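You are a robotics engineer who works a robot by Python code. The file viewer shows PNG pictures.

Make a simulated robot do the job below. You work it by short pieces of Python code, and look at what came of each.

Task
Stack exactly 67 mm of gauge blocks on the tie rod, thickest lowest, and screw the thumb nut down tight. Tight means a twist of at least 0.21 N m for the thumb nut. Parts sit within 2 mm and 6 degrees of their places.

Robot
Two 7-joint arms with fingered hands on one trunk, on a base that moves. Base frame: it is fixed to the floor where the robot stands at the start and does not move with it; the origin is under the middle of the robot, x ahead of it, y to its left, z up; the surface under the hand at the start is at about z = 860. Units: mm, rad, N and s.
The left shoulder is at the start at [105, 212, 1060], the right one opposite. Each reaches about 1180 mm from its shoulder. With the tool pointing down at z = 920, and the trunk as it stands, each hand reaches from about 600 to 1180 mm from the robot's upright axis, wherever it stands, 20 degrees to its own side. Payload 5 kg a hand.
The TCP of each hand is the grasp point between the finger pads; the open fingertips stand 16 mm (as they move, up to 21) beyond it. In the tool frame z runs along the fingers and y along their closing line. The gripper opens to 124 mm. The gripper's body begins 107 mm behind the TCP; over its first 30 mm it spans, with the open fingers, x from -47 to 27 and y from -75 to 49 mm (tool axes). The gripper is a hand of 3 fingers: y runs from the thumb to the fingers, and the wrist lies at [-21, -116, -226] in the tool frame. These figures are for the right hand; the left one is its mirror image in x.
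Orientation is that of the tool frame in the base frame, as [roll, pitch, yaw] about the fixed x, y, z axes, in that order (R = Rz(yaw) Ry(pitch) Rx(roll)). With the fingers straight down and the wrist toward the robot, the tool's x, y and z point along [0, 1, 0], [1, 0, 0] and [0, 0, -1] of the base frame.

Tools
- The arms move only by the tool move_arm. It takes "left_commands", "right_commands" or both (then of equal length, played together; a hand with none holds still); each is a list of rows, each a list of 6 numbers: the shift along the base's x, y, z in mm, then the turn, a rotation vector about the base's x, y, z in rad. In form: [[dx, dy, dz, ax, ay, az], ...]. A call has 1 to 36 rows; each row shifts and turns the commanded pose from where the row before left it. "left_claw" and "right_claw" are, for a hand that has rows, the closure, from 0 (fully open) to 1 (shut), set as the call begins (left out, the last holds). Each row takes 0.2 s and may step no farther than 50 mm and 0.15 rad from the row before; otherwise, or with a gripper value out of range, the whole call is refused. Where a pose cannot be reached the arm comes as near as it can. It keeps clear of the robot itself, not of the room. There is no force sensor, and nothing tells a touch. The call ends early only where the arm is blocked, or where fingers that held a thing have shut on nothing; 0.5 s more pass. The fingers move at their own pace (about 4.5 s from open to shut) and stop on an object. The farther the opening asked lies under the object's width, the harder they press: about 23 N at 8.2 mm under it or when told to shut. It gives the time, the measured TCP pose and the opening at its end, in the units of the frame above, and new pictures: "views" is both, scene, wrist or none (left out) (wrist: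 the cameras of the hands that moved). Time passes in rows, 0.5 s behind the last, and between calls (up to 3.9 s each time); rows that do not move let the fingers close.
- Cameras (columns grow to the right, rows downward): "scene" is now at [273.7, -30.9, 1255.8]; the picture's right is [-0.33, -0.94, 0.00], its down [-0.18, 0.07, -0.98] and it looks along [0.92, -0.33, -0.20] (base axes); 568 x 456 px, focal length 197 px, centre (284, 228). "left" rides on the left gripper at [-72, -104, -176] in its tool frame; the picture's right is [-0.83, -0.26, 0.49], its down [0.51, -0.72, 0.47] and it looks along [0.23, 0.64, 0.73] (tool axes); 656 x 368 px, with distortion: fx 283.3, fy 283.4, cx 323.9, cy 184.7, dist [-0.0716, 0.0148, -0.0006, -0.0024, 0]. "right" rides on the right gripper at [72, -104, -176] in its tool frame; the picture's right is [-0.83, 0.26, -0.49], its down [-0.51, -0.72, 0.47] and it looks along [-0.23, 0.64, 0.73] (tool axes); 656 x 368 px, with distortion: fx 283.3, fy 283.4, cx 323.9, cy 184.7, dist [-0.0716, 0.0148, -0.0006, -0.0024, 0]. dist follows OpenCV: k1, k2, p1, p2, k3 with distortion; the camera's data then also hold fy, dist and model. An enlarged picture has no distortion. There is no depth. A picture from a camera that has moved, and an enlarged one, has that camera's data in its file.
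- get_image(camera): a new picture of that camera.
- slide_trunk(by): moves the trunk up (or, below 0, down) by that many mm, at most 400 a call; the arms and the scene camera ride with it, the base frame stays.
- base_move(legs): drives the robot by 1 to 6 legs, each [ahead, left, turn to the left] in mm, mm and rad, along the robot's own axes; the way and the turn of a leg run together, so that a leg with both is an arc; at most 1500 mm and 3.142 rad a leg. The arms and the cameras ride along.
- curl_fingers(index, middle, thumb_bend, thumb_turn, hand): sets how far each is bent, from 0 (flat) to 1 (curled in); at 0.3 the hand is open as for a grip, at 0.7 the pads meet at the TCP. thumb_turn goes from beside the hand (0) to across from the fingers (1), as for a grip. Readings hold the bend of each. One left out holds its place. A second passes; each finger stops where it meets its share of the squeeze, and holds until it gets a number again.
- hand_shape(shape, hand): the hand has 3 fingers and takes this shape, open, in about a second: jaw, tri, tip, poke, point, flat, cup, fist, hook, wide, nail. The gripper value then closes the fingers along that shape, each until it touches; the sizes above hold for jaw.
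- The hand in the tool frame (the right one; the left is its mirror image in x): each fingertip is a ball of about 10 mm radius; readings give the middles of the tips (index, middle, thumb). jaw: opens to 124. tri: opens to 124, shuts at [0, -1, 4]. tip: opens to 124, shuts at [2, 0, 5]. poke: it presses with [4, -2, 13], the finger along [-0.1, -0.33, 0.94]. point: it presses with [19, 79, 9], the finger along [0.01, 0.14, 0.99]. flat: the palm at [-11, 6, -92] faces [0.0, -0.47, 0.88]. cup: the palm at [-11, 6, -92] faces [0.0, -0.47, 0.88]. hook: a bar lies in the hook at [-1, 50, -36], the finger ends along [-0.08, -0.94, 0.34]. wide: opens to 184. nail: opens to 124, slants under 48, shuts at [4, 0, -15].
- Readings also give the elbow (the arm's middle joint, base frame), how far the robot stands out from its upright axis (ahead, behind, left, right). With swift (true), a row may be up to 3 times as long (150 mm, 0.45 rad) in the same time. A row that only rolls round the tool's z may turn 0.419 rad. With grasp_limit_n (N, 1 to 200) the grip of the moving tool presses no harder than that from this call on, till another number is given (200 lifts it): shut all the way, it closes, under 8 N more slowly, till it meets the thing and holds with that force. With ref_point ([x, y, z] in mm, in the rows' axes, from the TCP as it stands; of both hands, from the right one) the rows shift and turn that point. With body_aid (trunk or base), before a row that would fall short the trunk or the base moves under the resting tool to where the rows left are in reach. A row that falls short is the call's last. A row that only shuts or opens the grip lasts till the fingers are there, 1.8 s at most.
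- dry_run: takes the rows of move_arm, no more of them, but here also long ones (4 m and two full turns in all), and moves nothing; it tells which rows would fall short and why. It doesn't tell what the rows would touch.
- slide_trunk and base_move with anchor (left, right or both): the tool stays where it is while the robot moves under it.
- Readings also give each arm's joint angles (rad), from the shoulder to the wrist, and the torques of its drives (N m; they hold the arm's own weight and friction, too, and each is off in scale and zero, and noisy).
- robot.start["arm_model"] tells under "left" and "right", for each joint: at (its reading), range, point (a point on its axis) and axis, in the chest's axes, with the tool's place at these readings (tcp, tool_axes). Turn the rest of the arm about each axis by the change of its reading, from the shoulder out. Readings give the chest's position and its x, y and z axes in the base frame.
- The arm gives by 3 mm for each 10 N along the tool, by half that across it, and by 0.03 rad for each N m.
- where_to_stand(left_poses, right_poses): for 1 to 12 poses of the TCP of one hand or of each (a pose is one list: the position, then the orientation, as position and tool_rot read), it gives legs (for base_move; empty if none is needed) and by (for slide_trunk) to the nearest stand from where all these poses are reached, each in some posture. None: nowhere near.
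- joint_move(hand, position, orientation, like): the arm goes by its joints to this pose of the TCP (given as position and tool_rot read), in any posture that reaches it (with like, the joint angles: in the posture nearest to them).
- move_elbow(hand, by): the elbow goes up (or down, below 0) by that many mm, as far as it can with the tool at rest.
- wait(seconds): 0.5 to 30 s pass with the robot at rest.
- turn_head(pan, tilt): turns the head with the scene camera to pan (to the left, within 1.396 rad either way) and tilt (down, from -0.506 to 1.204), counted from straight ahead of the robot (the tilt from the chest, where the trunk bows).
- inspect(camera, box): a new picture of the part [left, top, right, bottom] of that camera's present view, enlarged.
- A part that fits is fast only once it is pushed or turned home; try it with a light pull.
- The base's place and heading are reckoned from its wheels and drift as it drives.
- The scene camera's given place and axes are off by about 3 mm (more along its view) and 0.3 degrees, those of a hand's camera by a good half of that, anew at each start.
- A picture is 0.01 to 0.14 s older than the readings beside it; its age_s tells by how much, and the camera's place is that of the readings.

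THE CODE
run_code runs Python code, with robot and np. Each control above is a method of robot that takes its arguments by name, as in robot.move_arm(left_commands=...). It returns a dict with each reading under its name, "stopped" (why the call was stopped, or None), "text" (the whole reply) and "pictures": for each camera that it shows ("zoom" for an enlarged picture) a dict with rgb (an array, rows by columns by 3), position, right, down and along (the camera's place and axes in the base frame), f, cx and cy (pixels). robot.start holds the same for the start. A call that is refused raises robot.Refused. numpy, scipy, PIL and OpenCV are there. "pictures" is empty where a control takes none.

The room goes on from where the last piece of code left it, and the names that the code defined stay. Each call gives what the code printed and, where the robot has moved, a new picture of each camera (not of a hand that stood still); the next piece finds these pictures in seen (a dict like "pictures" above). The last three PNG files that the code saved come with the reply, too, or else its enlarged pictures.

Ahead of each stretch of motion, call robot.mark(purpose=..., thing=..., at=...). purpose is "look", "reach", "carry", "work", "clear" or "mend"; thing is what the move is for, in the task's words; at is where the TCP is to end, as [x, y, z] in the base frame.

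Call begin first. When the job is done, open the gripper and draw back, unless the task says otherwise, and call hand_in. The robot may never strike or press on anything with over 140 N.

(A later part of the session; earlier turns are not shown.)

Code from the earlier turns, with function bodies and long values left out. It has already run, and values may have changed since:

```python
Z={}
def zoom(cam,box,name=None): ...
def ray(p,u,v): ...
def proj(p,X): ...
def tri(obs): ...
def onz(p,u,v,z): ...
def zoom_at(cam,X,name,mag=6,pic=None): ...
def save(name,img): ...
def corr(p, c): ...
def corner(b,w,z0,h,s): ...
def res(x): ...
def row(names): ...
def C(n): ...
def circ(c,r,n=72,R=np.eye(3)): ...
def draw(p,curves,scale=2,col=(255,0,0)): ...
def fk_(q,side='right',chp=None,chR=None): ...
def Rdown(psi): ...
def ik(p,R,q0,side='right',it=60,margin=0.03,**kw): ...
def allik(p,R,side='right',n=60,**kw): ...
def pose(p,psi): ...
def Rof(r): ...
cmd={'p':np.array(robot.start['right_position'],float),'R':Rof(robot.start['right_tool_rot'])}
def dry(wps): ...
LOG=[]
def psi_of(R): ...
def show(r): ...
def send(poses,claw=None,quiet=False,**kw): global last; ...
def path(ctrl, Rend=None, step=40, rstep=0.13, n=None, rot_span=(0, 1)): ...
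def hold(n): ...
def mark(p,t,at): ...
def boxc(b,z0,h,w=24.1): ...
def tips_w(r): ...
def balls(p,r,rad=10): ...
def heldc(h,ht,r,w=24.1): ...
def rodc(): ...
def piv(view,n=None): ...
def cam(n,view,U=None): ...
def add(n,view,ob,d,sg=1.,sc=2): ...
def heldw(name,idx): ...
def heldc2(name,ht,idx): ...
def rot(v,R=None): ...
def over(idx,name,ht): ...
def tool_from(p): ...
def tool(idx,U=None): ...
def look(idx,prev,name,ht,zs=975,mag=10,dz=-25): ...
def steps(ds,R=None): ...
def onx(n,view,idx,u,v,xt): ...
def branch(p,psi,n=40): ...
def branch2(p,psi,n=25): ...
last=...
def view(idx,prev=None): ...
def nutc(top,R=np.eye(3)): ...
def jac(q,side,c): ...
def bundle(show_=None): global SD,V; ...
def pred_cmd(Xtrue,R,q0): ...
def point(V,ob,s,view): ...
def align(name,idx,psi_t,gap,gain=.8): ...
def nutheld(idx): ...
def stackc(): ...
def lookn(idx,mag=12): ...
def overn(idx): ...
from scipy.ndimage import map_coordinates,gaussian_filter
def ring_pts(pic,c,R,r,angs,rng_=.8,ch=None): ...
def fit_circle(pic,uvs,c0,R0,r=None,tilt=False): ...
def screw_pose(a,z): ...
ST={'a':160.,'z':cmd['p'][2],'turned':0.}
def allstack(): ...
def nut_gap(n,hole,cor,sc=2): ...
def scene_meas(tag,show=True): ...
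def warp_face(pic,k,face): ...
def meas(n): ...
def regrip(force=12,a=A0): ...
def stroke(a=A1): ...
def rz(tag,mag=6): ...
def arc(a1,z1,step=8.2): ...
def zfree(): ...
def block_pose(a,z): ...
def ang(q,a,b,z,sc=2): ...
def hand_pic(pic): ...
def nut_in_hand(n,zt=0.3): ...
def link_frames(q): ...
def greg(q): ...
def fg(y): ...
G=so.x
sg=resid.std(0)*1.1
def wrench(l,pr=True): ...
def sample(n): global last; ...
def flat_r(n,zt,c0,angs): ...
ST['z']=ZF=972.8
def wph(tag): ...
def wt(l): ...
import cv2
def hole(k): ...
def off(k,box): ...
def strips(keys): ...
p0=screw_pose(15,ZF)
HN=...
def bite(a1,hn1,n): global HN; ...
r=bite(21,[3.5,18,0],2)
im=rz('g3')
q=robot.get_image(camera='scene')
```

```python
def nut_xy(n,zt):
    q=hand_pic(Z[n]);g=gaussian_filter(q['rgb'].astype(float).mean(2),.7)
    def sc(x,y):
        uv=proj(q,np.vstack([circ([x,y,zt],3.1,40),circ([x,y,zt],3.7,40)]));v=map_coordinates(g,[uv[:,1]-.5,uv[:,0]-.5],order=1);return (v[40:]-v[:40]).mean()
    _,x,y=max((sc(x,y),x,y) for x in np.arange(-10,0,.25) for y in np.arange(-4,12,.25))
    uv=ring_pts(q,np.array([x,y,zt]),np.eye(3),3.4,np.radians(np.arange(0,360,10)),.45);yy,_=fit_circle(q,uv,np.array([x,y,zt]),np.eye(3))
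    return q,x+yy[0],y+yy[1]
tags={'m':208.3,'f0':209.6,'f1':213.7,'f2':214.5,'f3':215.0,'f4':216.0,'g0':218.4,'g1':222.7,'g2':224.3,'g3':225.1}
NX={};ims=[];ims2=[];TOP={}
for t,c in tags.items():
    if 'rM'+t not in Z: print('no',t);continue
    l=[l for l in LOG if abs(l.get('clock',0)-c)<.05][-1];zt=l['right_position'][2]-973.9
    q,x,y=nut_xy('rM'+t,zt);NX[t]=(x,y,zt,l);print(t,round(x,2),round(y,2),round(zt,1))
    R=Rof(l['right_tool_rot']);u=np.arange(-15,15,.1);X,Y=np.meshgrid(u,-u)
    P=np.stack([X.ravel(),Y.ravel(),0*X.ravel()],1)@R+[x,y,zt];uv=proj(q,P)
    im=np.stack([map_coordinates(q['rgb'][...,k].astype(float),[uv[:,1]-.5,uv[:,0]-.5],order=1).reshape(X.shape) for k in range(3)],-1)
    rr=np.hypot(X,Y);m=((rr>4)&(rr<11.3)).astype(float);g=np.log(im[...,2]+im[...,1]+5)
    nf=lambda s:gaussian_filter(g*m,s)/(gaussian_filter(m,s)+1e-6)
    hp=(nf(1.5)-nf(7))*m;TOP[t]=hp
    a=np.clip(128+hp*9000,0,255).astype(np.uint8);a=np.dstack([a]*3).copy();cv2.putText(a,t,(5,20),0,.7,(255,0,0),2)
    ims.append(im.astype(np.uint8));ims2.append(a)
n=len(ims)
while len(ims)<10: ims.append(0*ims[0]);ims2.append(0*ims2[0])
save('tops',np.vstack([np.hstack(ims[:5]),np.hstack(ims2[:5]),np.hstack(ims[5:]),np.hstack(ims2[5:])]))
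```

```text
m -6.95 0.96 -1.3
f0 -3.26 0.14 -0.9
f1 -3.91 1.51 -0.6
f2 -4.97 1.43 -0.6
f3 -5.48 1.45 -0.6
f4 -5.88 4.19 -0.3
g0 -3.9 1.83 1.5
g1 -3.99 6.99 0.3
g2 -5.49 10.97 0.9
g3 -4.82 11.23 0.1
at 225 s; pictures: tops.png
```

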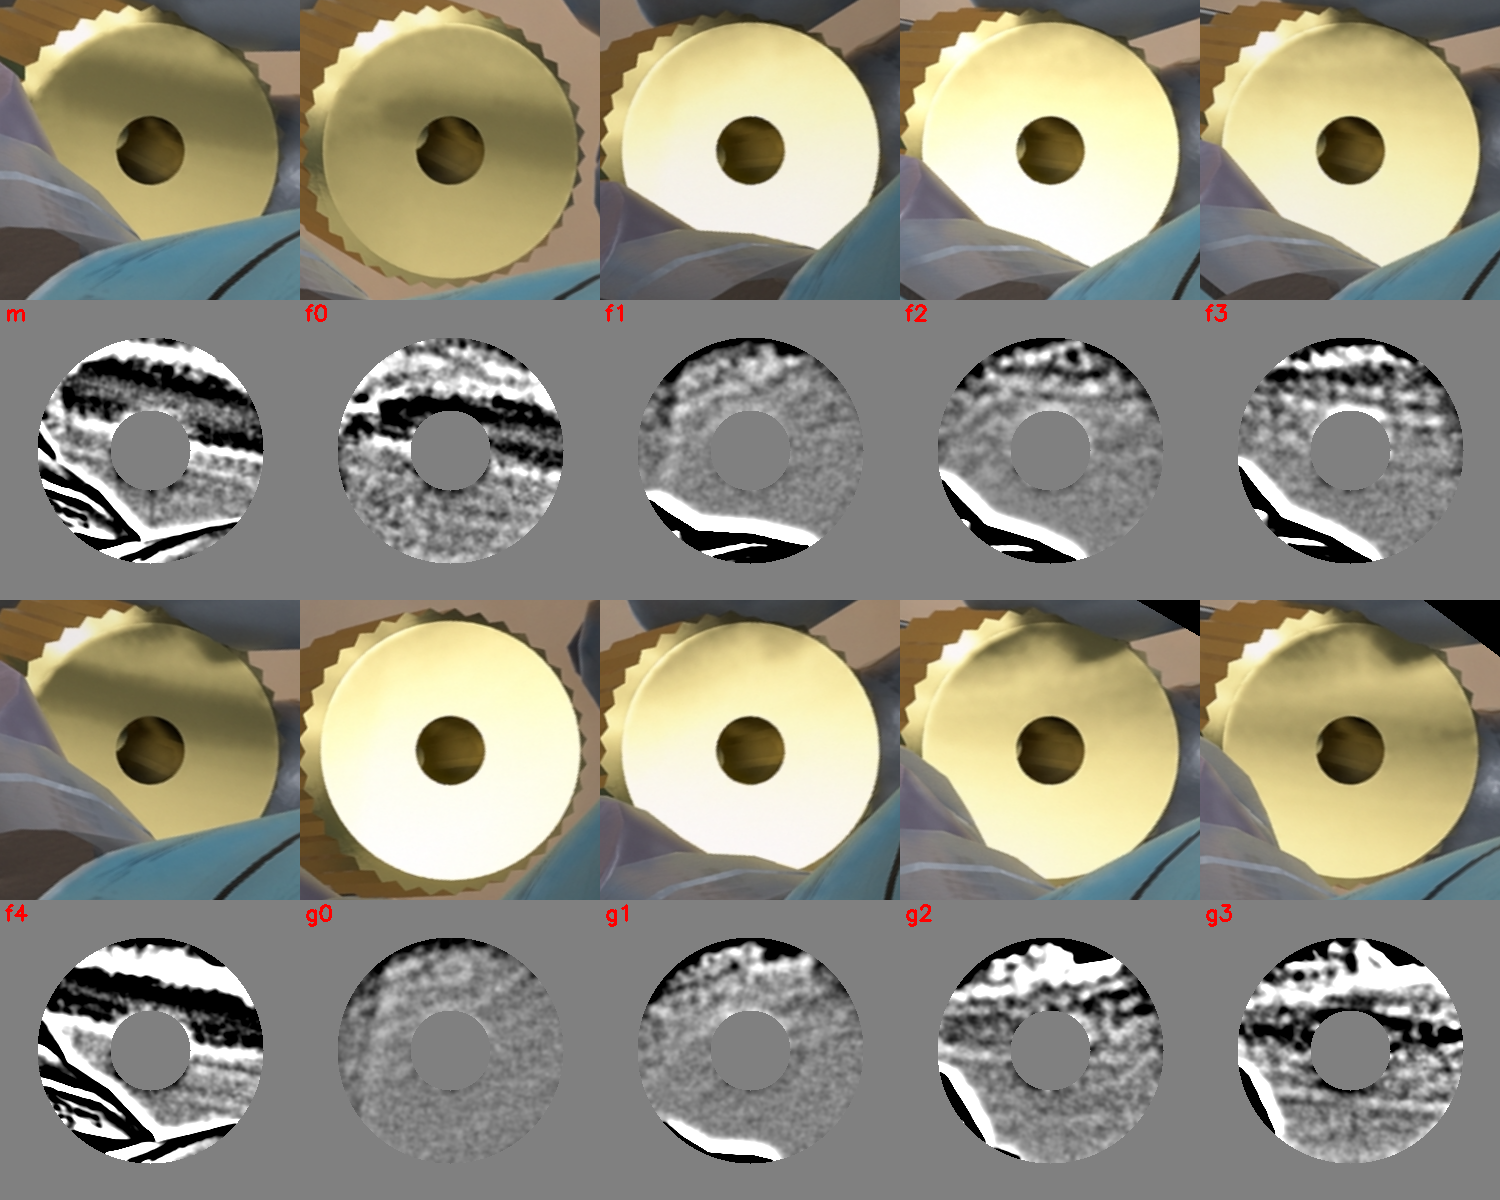

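```python
def polar_top(t):
    x,y,zt,l=NX[t];q=hand_pic(Z['rM'+t]);R=Rof(l['right_tool_rot'])
    r=np.arange(4.2,12.2,.1);th=np.radians(np.arange(-60,200,.5));TH,RR=np.meshgrid(th,r)
    P=np.stack([(RR*np.cos(TH)).ravel(),(RR*np.sin(TH)).ravel(),0*TH.ravel()],1)@R+[x,y,zt];uv=proj(q,P)
    g=np.log(q['rgb'][...,1:].astype(float).sum(2)+5)
    u=np.arange(-15,15,.1);X,Y=np.meshgrid(u,u);P=np.stack([X.ravel(),Y.ravel(),0*X.ravel()],1)@R+[x,y,zt];uv=proj(q,P)
    im=map_coordinates(g,[uv[:,1]-.5,uv[:,0]-.5],order=1).reshape(X.shape)
    hp=gaussian_filter(im,2.2,order=(0,2));hp/=np.sqrt(gaussian_filter(hp**2,8))+1e-9
    return map_coordinates(hp,[(RR*np.sin(TH)+15)*10,(RR*np.cos(TH)+15)*10],order=1)[:72]
PT={t:polar_top(t) for t in NX}
def rotc(a,b):
    A=PT[a][:,160:420];sh=np.arange(-80,41);c=np.array([np.corrcoef(A.ravel(),PT[b][:,160+s:420+s].ravel())[0,1] for s in sh])
    i=np.argmax(np.abs(c));print(a,b,'best %.1f deg r=%.2f  sd %.2f'%(sh[i]/2,c[i],c.std()),' r(-1)=%.2f r(-11)=%.2f'%(c[78],c[58]))
for a,b in [('m','f0'),('f0','f1'),('f1','f2'),('f2','f3'),('f3','f4'),('m','f4'),('f1','g1'),('g0','g1'),('g1','g2'),('g2','g3'),('f3','g2'),('f3','g3'),('f4','g3'),('f2','g2'),('f0','g3')]: rotc(a,b)
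def wrench2(l,n,sM=.1):
    q=l['right_joint angles'];pc,Rc,pp,ax=fk_(q);c=pc+Rc@[n[0],n[1],4.5]
    J=np.vstack([np.cross(ax,c-pp).T/1000,ax.T]).T;e=(np.array(l['right_joint torques'])-G[28:])/G[21:28]-greg(q)@G[:21]
    A=np.vstack([J/sg[:,None],np.diag([.02,.02,.02,1/sM,1/sM,0])]);b=np.r_[e/sg,np.zeros(6)]
    w=np.linalg.lstsq(A,b,rcond=None)[0];return Rc.T@w[:3],Rc.T@w[3:],J,e,Rc
for t,(x,y,zt,l) in NX.items():
    f,m,J,e,Rc=wrench2(l,(x,y));f2,m2,*_=wrench2(l,(x,y),1.);print(t,f.round(1),m.round(2),'|',f2.round(1),m2.round(2),'e',e.round(2))
print((J[:,:3]@Rc*1000).round(0));print((J[:,3:]@Rc).round(2))
```

```text
m f0 best -18.0 deg r=0.25  sd 0.06  r(-1)=0.08 r(-11)=0.04
f0 f1 best -10.5 deg r=0.29  sd 0.03  r(-1)=0.23 r(-11)=0.28
f1 f2 best -11.0 deg r=0.49  sd 0.04  r(-1)=0.41 r(-11)=0.49
f2 f3 best 2.5 deg r=0.39  sd 0.06  r(-1)=0.21 r(-11)=0.35
f3 f4 best -20.5 deg r=0.25  sd 0.05  r(-1)=0.19 r(-11)=0.20
m f4 best -6.5 deg r=0.24  sd 0.08  r(-1)=-0.06 r(-11)=-0.03
f1 g1 best -21.0 deg r=0.51  sd 0.04  r(-1)=0.39 r(-11)=0.45
g0 g1 best -14.5 deg r=0.51  sd 0.03  r(-1)=0.45 r(-11)=0.41
g1 g2 best -5.5 deg r=0.42  sd 0.07  r(-1)=0.19 r(-11)=0.12
g2 g3 best -12.0 deg r=0.36  sd 0.10  r(-1)=0.19 r(-11)=0.35
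f3 g2 best -10.5 deg r=0.32  sd 0.06  r(-1)=0.17 r(-11)=0.31
f3 g3 best -1.5 deg r=0.31  sd 0.06  r(-1)=0.30 r(-11)=0.16
f4 g3 best 13.0 deg r=0.27  sd 0.09  r(-1)=0.02 r(-11)=0.02
f2 g2 best -17.0 deg r=0.33  sd 0.06  r(-1)=0.20 r(-11)=0.09
f0 g3 best 6.0 deg r=0.19  sd 0.04  r(-1)=0.04 r(-11)=0.05
m [-9.9  2.2 -4.4] [-0.01  0.12  0.22] | [-12.3   1.4  -4. ] [-0.22  0.76 -0.12] e [ 2.16  4.67  2.33 -6.11 -2.48 -0.53 -0.15]
f0 [ 0.4 -1.  -1.4] [ 0.05 -0.07  0.06] | [ 1.8  1.  -2.4] [ 0.65 -0.45  0.22] e [ 0.99 -1.12  0.58  0.19  0.07 -0.12  0.03]
f1 [-1.7  1.4 -2.6] [ 0.03  0.04 -0.1 ] | [-3.3  2.8 -3.4] [ 0.45  0.41 -0.32] e [ 1.61 -0.96  1.34 -1.57 -0.24  0.62 -0.09]
f2 [-8.   1.3 -5.8] [0.04 0.05 0.19] | [-9.6  3.3 -6.8] [ 0.67  0.44 -0.06] e [ 3.17  1.55  3.18 -5.63 -2.02  0.49 -0.1 ]
f3 [-9.7  2.8 -3.1] [0.03 0.06 0.13] | [-11.1   4.2  -3.8] [ 0.46  0.44 -0.11] e [ 1.63  2.31  2.08 -6.18 -2.49  0.18 -0.23]
f4 [-16.6  -5.3  -4.5] [-0.07  0.16  0.15] | [-19.9  -8.3  -2.9] [-0.94  1.07 -0.3 ] e [ 0.61 10.39  1.92 -7.43 -3.05 -2.59 -0.52]
g0 [ 0.7 -0.3 -0.3] [ 0.02 -0.07  0.11] | [ 2.5 -0.5 -0.2] [-0.01 -0.54  0.38] e [-0.86 -0.02  0.67  0.99 -0.   -0.08  0.08]
g1 [ -1.3 -16.6  -1.2] [-0.13  0.1  -0.04] | [ -2.3 -19.8   0.6] [-1.17  0.49 -0.24] e [-1.2   9.3  -1.07 -2.21 -0.45 -3.43 -0.28]
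g2 [-13.  -20.3  -0.5] [-0.24  0.17  0.11] | [-14.9 -29.5   4.4] [-3.1   0.82 -0.13] e [-2.57 16.31 -1.58 -4.43 -1.9  -4.8  -0.59]
g3 [-17.  -17.8   0.2] [-0.14  0.25  0.09] | [-21.6 -23.6   3.3] [-1.91  1.57 -0.59] e [-2.71 15.78 -1.75 -6.4  -2.13 -5.09 -0.67]
[[ -31.   89. -487.]
 [-388. -312.    7.]
 [ -28.   91. -483.]
 [ 468. -148.  116.]
 [ 239.  -87.   31.]
 [  99.  209. -122.]
 [  37.   13.  -10.]]
[[-0.92 -0.38 -0.01]
 [-0.04  0.07  1.  ]
 [-0.93 -0.36 -0.01]
 [ 0.13 -0.31 -0.94]
 [ 0.36  0.9  -0.25]
 [-0.92  0.3  -0.23]
 [-0.    0.6   0.8 ]]
at 225 s; pictures: none, as the robot has not moved
```

```python
from scipy.optimize import least_squares
data=[]
for t,(x,y,zt,l) in NX.items():
    f,m,J,e,Rc=wrench2(l,(x,y));data.append((t,np.hstack([J[:,:3]@Rc,J[:,3:]@Rc]),e*G[21:28]))
for c,n in [(193.8,(-4.5,0)),(195.4,(-5,0)),(196.1,(-5,0)),(196.7,(-5,0)),(198.5,(-7.5,1)),(199.0,(-8,0)),(199.5,(-8,0)),(200.0,(-8,0)),(201.6,(-4,0)),(205.1,(-4,0)),(205.7,(-4,0)),(206.4,(-4,0))]+[(c,(-4,0)) for c in (106.6,118.3,130.3,142.5,154.9,167.0,179.3)]:
    l=[l for l in LOG if abs(l.get('clock',0)-c)<.05][-1]
    f,m,J,e,Rc=wrench2(l,n);data.append((str(c),np.hstack([J[:,:3]@Rc,J[:,3:]@Rc]),e*G[21:28]))
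sgg=np.array([1.0,.8,.6,.6,.11,.08,.064])
def res(p):
    s=p[:7];W=p[7:].reshape(-1,6);out=[(s-1)/.08]
    for (t,J,e),w in zip(data,W): out+= [(s*(J@w)-e)/sgg,w[3:5]/.03]
    return np.concatenate(out)
o=least_squares(res,np.r_[np.ones(7),np.zeros(6*len(data))]);C=np.linalg.inv(o.jac.T@o.jac);sd=np.sqrt(np.diag(C))
print('scales',o.x[:7],sd[:7],'chi2',2*o.cost,len(o.fun)-len(o.x))
for (t,J,e),w,s in zip(data,o.x[7:].reshape(-1,6),sd[7:].reshape(-1,6)): print(t,w[:3].round(1),'CW twist %.2f +- %.2f'%(w[5],s[5]))
```

```text
scales [1.024 1.088 1.02  1.041 0.962 0.808 1.01 ] [0.073 0.058 0.071 0.058 0.055 0.048 0.079] chi2 49.86376912355634 87
m [-9.8  2.7 -4.2] CW twist 0.29 +- 0.08
f0 [ 0.1 -1.3 -1.5] CW twist 0.04 +- 0.08
f1 [-1.7  1.4 -2.7] CW twist -0.07 +- 0.08
f2 [-8.2  1.6 -5.6] CW twist 0.23 +- 0.08
f3 [-9.9  3.3 -2.7] CW twist 0.18 +- 0.08
f4 [-16.6  -4.9  -3.6] CW twist 0.27 +- 0.10
g0 [ 0.4 -0.3 -0. ] CW twist 0.08 +- 0.08
g1 [ -0.5 -16.8  -0.5] CW twist -0.03 +- 0.08
g2 [-12.6 -19.8   1.2] CW twist 0.19 +- 0.10
g3 [-16.4 -17.8   1.8] CW twist 0.25 +- 0.11
193.8 [-2.3  2.9 -1.7] CW twist 0.15 +- 0.08
195.4 [-3.5  2.6 -2. ] CW twist 0.24 +- 0.08
196.1 [-4.6  3.4 -1.7] CW twist 0.02 +- 0.08
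196.7 [-3.7  4.2 -1.6] CW twist -0.01 +- 0.08
198.5 [-11.1  -0.1  -0.7] CW twist 0.39 +- 0.09
199.0 [-13.4  -1.9  -0.1] CW twist 0.26 +- 0.09
199.5 [-14.3  -3.   -1.4] CW twist 0.32 +- 0.09
200.0 [-14.3  -2.4  -0.8] CW twist 0.20 +- 0.10
201.6 [ 0.1 -0.1  0.3] CW twist -0.04 +- 0.08
205.1 [ 0.2 -0.2 -0.5] CW twist 0.13 +- 0.08
205.7 [ 0.  -0.2 -1.1] CW twist 0.05 +- 0.08
206.4 [-0.  -1.9  0.8] CW twist 0.02 +- 0.08
106.6 [-1.3 -1.3  0.1] CW twist -0.03 +- 0.08
118.3 [-0.9 -0.6  0.4] CW twist 0.01 +- 0.08
130.3 [-3.  -2.9 -3.4] CW twist 0.17 +- 0.08
142.5 [-2.8 -3.8 -1.4] CW twist 0.15 +- 0.08
154.9 [-3.4 -2.6  1.1] CW twist 0.01 +- 0.08
167.0 [-1.2 -1.3 -0.4] CW twist -0.00 +- 0.08
179.3 [-2.3 -3.7 -3.1] CW twist 0.07 +- 0.08
at 225 s; pictures: none, as the robot has not moved
```

```python
def bite2(a1,hn1,z1,n1,n2):
    global HN
    a0=ST['a'];h0=HN.copy();hn1=np.array(hn1,float);z0=ST['z'];out=[]
    for i in range(1,n1+n2+1):
        s1=min(1,i/max(n1,1));s2=max(0,(i-n1)/n2)
        HN=h0+(hn1-h0)*np.array([i/(n1+n2),s1,0]);out.append(screw_pose(a0+(a1-a0)*s2,z1))
    ST['turned']+=a0-a1;ST['a']=a1;ST['z']=z1
    mark('work','thumb nut',out[-1][0]);return send(out)
r=bite2(13,[6.5,27,0],971.3,4,1)
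im=rz('g4');scene_meas('g4')
def twist(tag):
    l=last;zt=l['right_position'][2]-973.9
    q=hand_pic(Z['rM'+tag]);g=gaussian_filter(q['rgb'].astype(float).mean(2),.7)
    def sc(x,y):
        uv=proj(q,np.vstack([circ([x,y,zt],3.1,40),circ([x,y,zt],3.7,40)]));v=map_coordinates(g,[uv[:,1]-.5,uv[:,0]-.5],order=1);return (v[40:]-v[:40]).mean()
    _,x,y=max((sc(x,y),x,y) for x in np.arange(-12,2,.25) for y in np.arange(-4,24,.25))
    f,m,J,e,Rc=wrench2(l,(x,y));J=np.hstack([J[:,:3]@Rc,J[:,3:]@Rc])*o.x[:7,None]
    A=np.vstack([J/sgg[:,None],np.diag([0,0,0,1/.03,1/.03,0])]);w=np.linalg.lstsq(A,np.r_[e*G[21:28]/sgg,np.zeros(6)],rcond=None)[0]
    print('nut',x,y,'F',w[:3].round(1),'CW twist %.2f'%w[5])
twist('g4')
save('v1',im);save('v2',Z['sMg4']['rgb']);strips(['sMg0','sMg2','sMg3','sMg4'])
```

```text
t 226.4 stop None pos [575.3, -351.4, 974.6] err [ 7.654 11.627  3.3  ] roterr [ 0.005 -0.02   0.025] psi 0.253
  open 19.2 bend [0.57, 0.55, 0.79, 1.0] tips [[13.1, 28.3, 6.8], [-17.7, 30.0, 7.7], [0.3, -6.3, -1.3]]
  q [2.309, 1.555, -1.286, 2.334, 1.482, -1.264, 0.567] tau [16.34, 16.45, 12.94, -8.18, -1.95, -6.16, -0.49] chest [91.4, 2.4, 1072.6]
sMg4 gap 0.05 lat -0.15 score 90 ref 0.34 0.99
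nut -3.75 16.75 F [-20.1 -26.5   5.2] CW twist 0.27
sMg0 phase 6.64
sMg2 phase 6.05
sMg3 phase 5.72
sMg4 phase 5.45
at 226 s; pictures: scene, right, v1.png, v2.png, cmp.png
```

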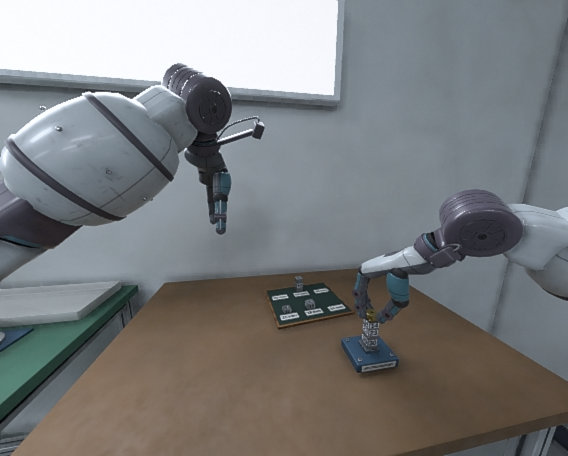

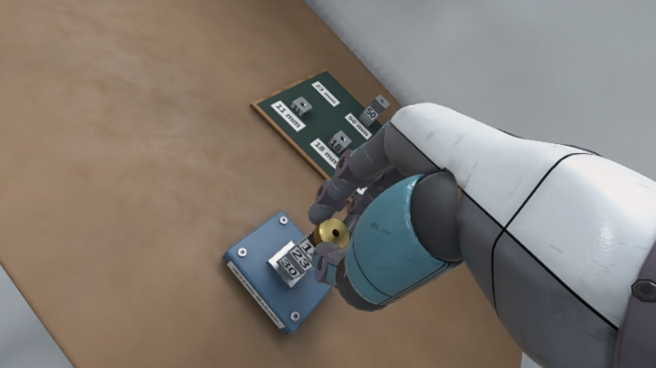

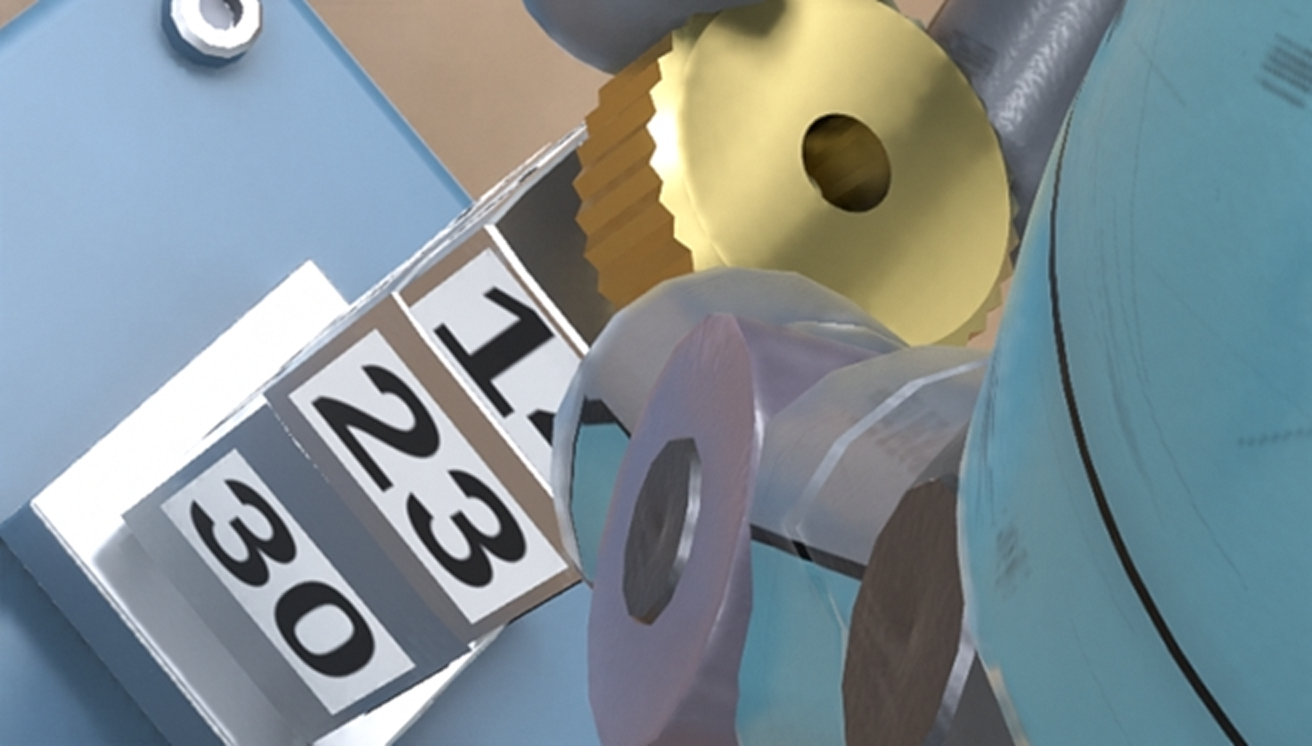

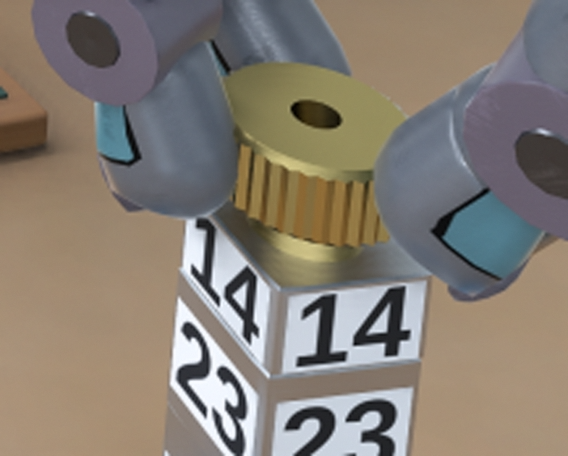

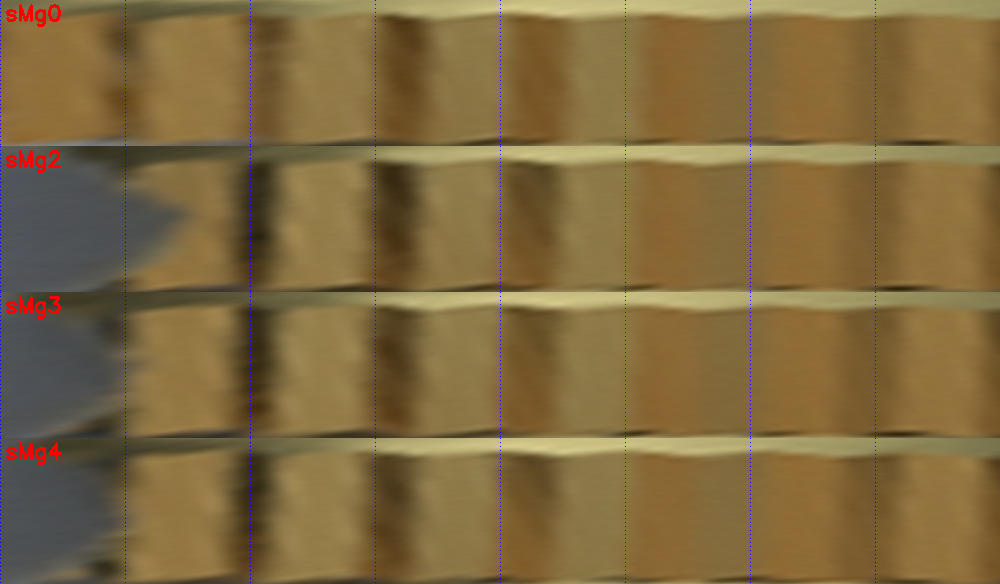

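```python
a0=ST['a'];h0=HN.copy();out=[]
for s,sa in zip([.2,.45,.7,.88,1.],[0,.05,.2,.55,1.]):
    HN=h0+(np.array([0.5,7,0])-h0)*s;out.append(screw_pose(a0+(-3-a0)*sa,972.3))
ST.update(a=-3,z=972.3);ST['turned']+=16
mark('work','thumb nut',out[-1][0]);r=send(out)
im=rz('g5');scene_meas('g5');twist('g5')
save('v1',im);save('v2',Z['sMg5']['rgb']);strips(['sMg0','sMg3','sMg4','sMg5'])
```

```text
t 227.8 stop None pos [585.6, -343.8, 974.5] err [0.125 6.953 2.2  ] roterr [ 0.003 -0.001  0.022] psi -0.029
  open 18.2 bend [0.66, 0.6, 0.63, 1.0] tips [[11.3, 15.8, 4.7], [-16.3, 24.2, 6.9], [-4.2, -14.7, 1.2]]
  q [2.297, 1.466, -1.269, 2.361, 1.328, -1.436, 0.929] tau [26.74, 9.63, 17.16, -13.03, -4.65, -1.89, 0.06] chest [89.0, 2.2, 1072.9]
sMg5 gap -0.05 lat 0.0 score 88 ref 0.47 0.99
nut -7.75 8.5 F [-16.5   3.7  -0.5] CW twist 0.35
sMg0 phase 6.64
sMg3 phase 5.72
sMg4 phase 5.45
sMg5 phase 5.22
at 228 s; pictures: scene, right, v1.png, v2.png, cmp.png
```

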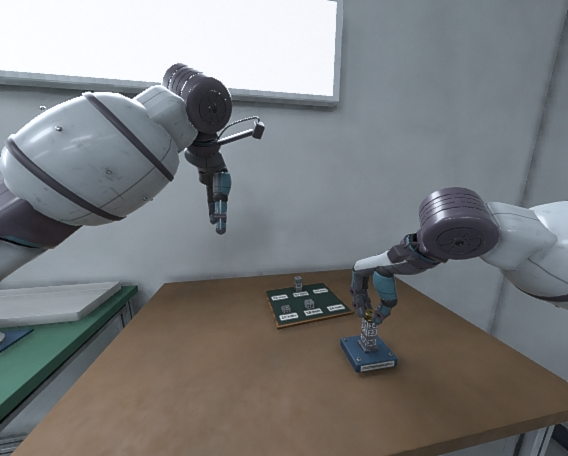

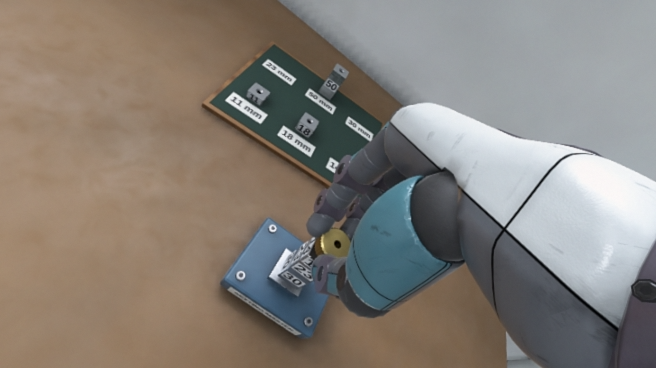

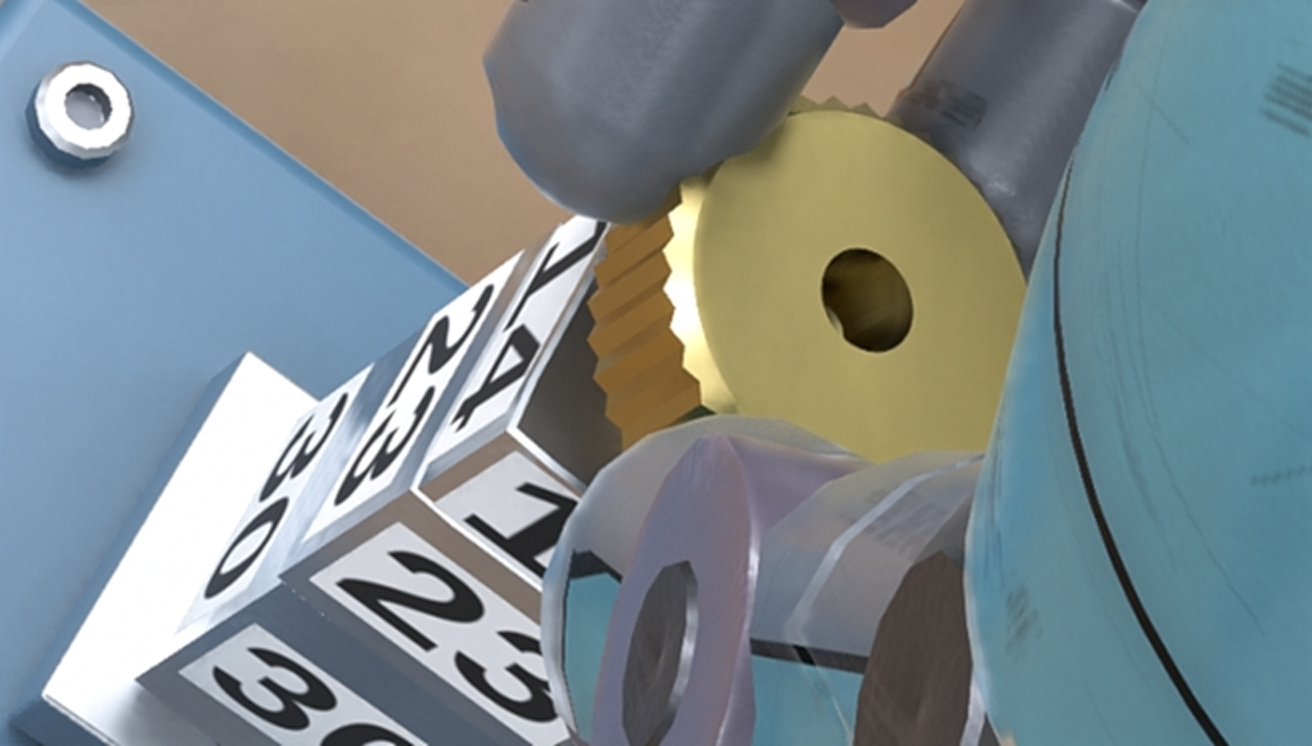

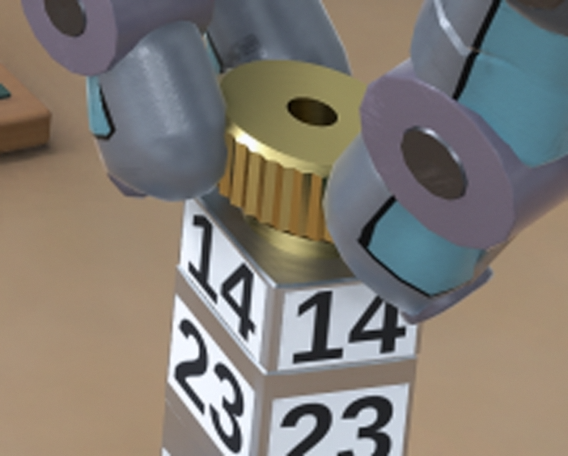

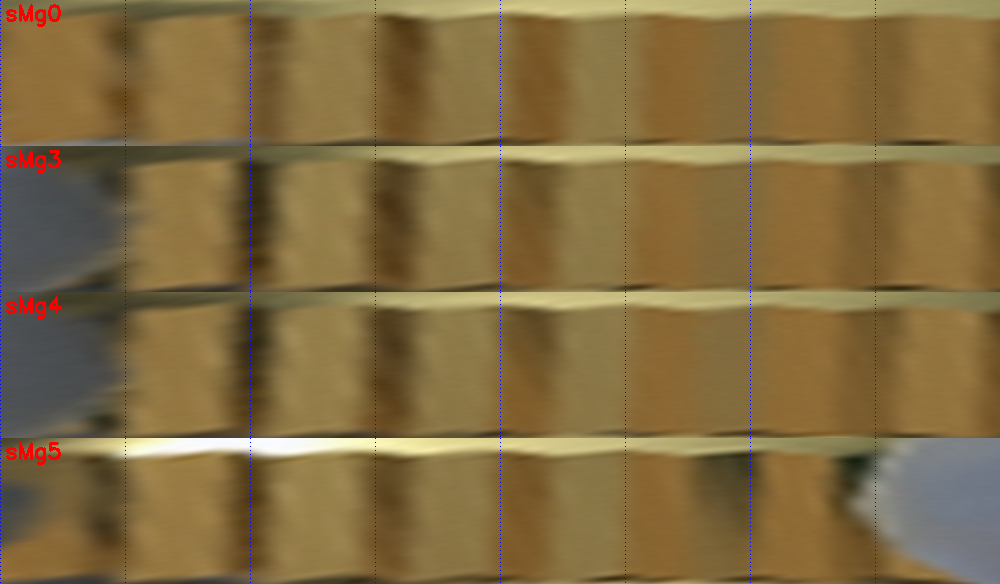

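```python
end=np.array([560,-400,1090.])
mark('clear','thumb nut',end)
out=[];h0=HN.copy()
for s in [.3,.65,1,1]:
    HN=h0+(np.array([-3,1,0])-h0)*s;out.append(screw_pose(-3,972.3))
r=send(out,claw=0.5)
if not r['stopped'] and r['right_opening']>32:
    p=cmd['p']
    r=send(path([p+[0,0,60],p+[0,0,100],end],step=30))
scene_meas('z');strips(['sMg0','sMg5','sMz'])
zoom_at('scene',[591,-350,930],'sEnd',mag=8)
save('v1',Z['sEnd']['rgb']);save('v2',Z['sMz']['rgb']);strips(['sMg0','sMg5','sMz'])
```

```text
t 229.0 stop None pos [592.0, -348.2, 972.5] err [ 0.35  -0.628  0.2  ] roterr [-0.001 -0.003  0.002] psi -0.049
  open 45.2 bend [0.55, 0.54, 0.58, 1.0] tips [[9.8, 34.0, 5.3], [-16.6, 34.6, 5.0], [-0.9, -33.6, 3.1]]
  q [2.293, 1.45, -1.269, 2.347, 1.312, -1.452, 0.942] tau [26.86, -0.98, 17.24, -5.43, -1.53, 0.57, 0.27] chest [89.6, -1.3, 1073.3]
t 230.9 stop None pos [560.2, -399.5, 1090.6] err [0.2 0.5 0.6] roterr [-0.001 -0.003  0.002] psi -0.049
  open 60.7 bend [0.5, 0.5, 0.5, 1.0] tips [[8.3, 40.3, 4.8], [-15.6, 40.6, 4.7], [-0.4, -41.5, 2.8]]
  q [2.456, 1.484, -1.14, 2.232, 1.531, -1.628, 0.775] tau [25.4, -5.94, 16.99, -7.0, -1.14, 0.58, 0.42] chest [89.2, -0.9, 1073.7]
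sMz gap -0.02 lat 0.3 score 99 ref 0.57 0.99
sMg0 phase 6.64
sMg5 phase 5.22
sMz phase 6.26
sMg0 phase 6.64
sMg5 phase 5.22
sMz phase 6.26
at 231 s; pictures: scene, right, v1.png, v2.png, cmp.png
```

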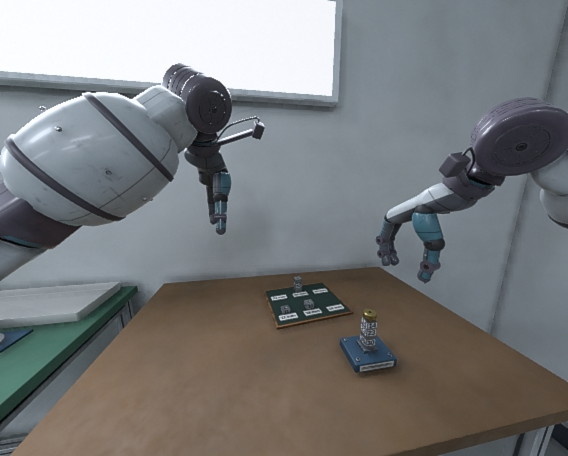

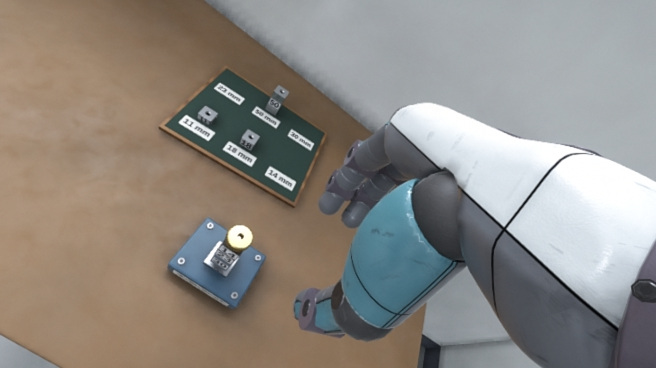

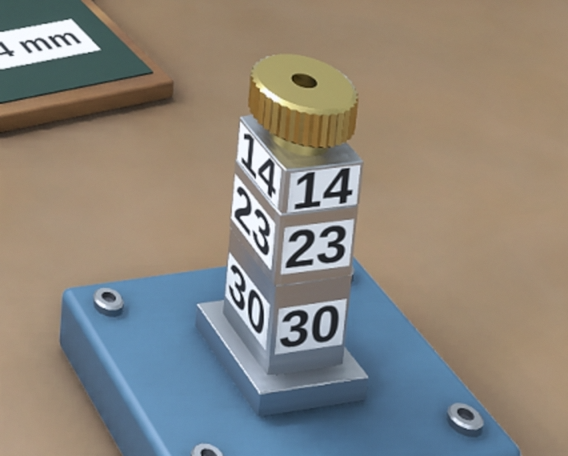

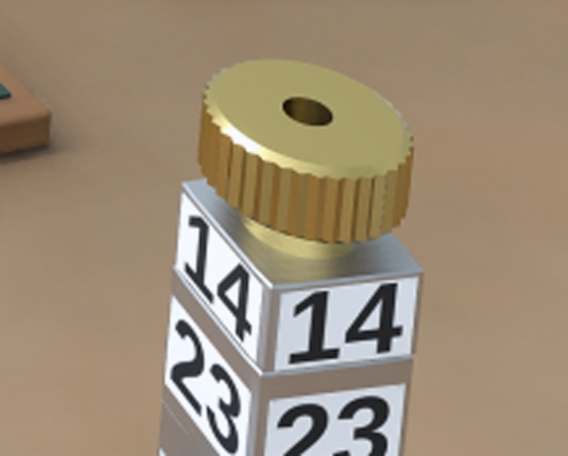

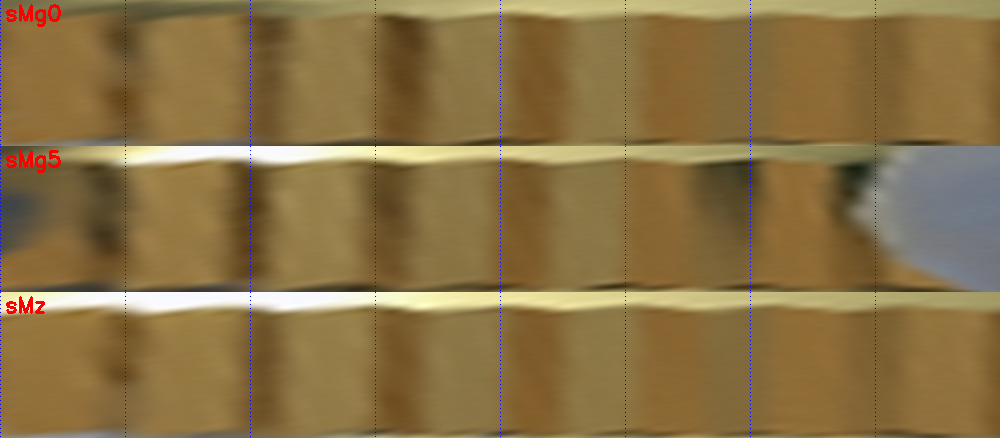

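```python
zoom('right',[150,205,310,295],'rEnd')
zoom('scene',[255,262,415,390],'sAll')
a=robot.start['pictures']['scene']['rgb'];b=robot.get_image(camera='scene')['pictures']['scene']['rgb']
save('v1',Z['rEnd']['rgb']);save('v2',Z['sAll']['rgb']);save('v3',np.hstack([cv2.resize(i[250:400,240:420],None,fx=3.5,fy=3.5,interpolation=cv2.INTER_CUBIC) for i in (a,b)]))
```

```text
at 231 s; pictures: v1.png, v2.png, v3.png
```

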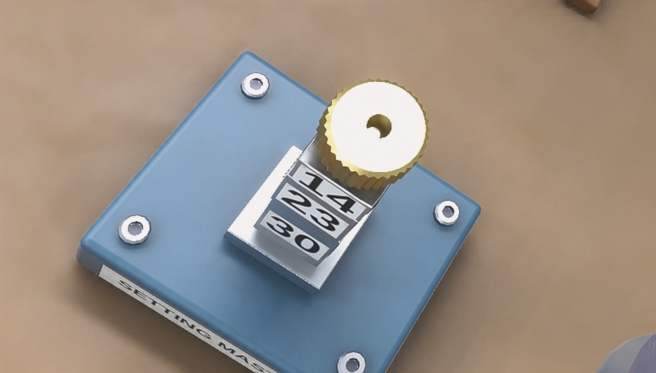

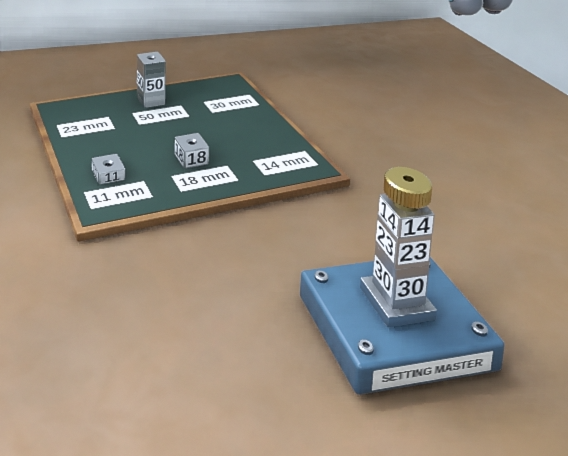

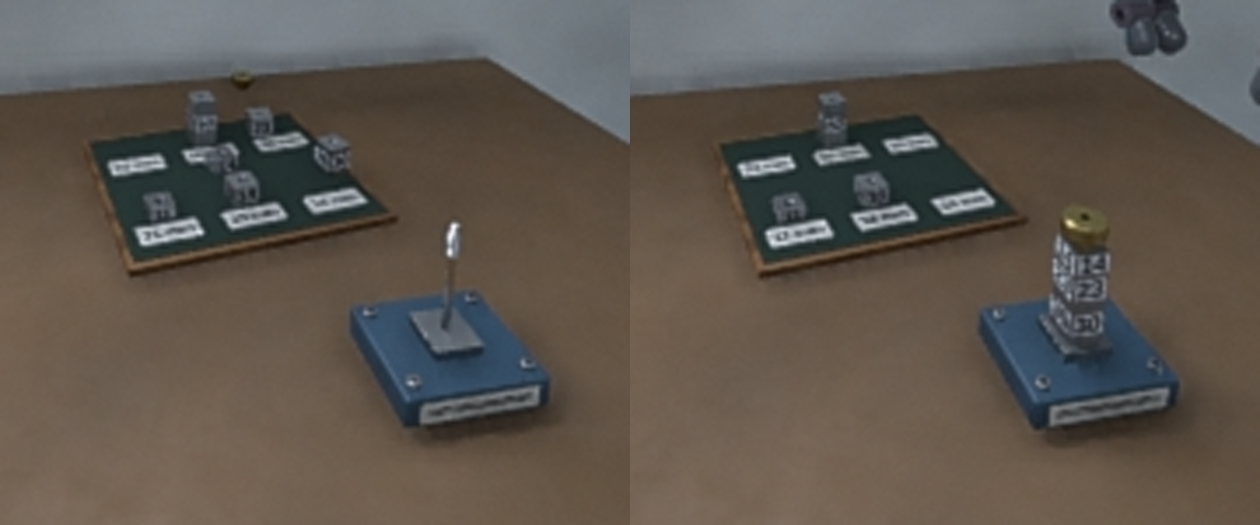

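Request:
hand_in()

```text
Handed in.
```

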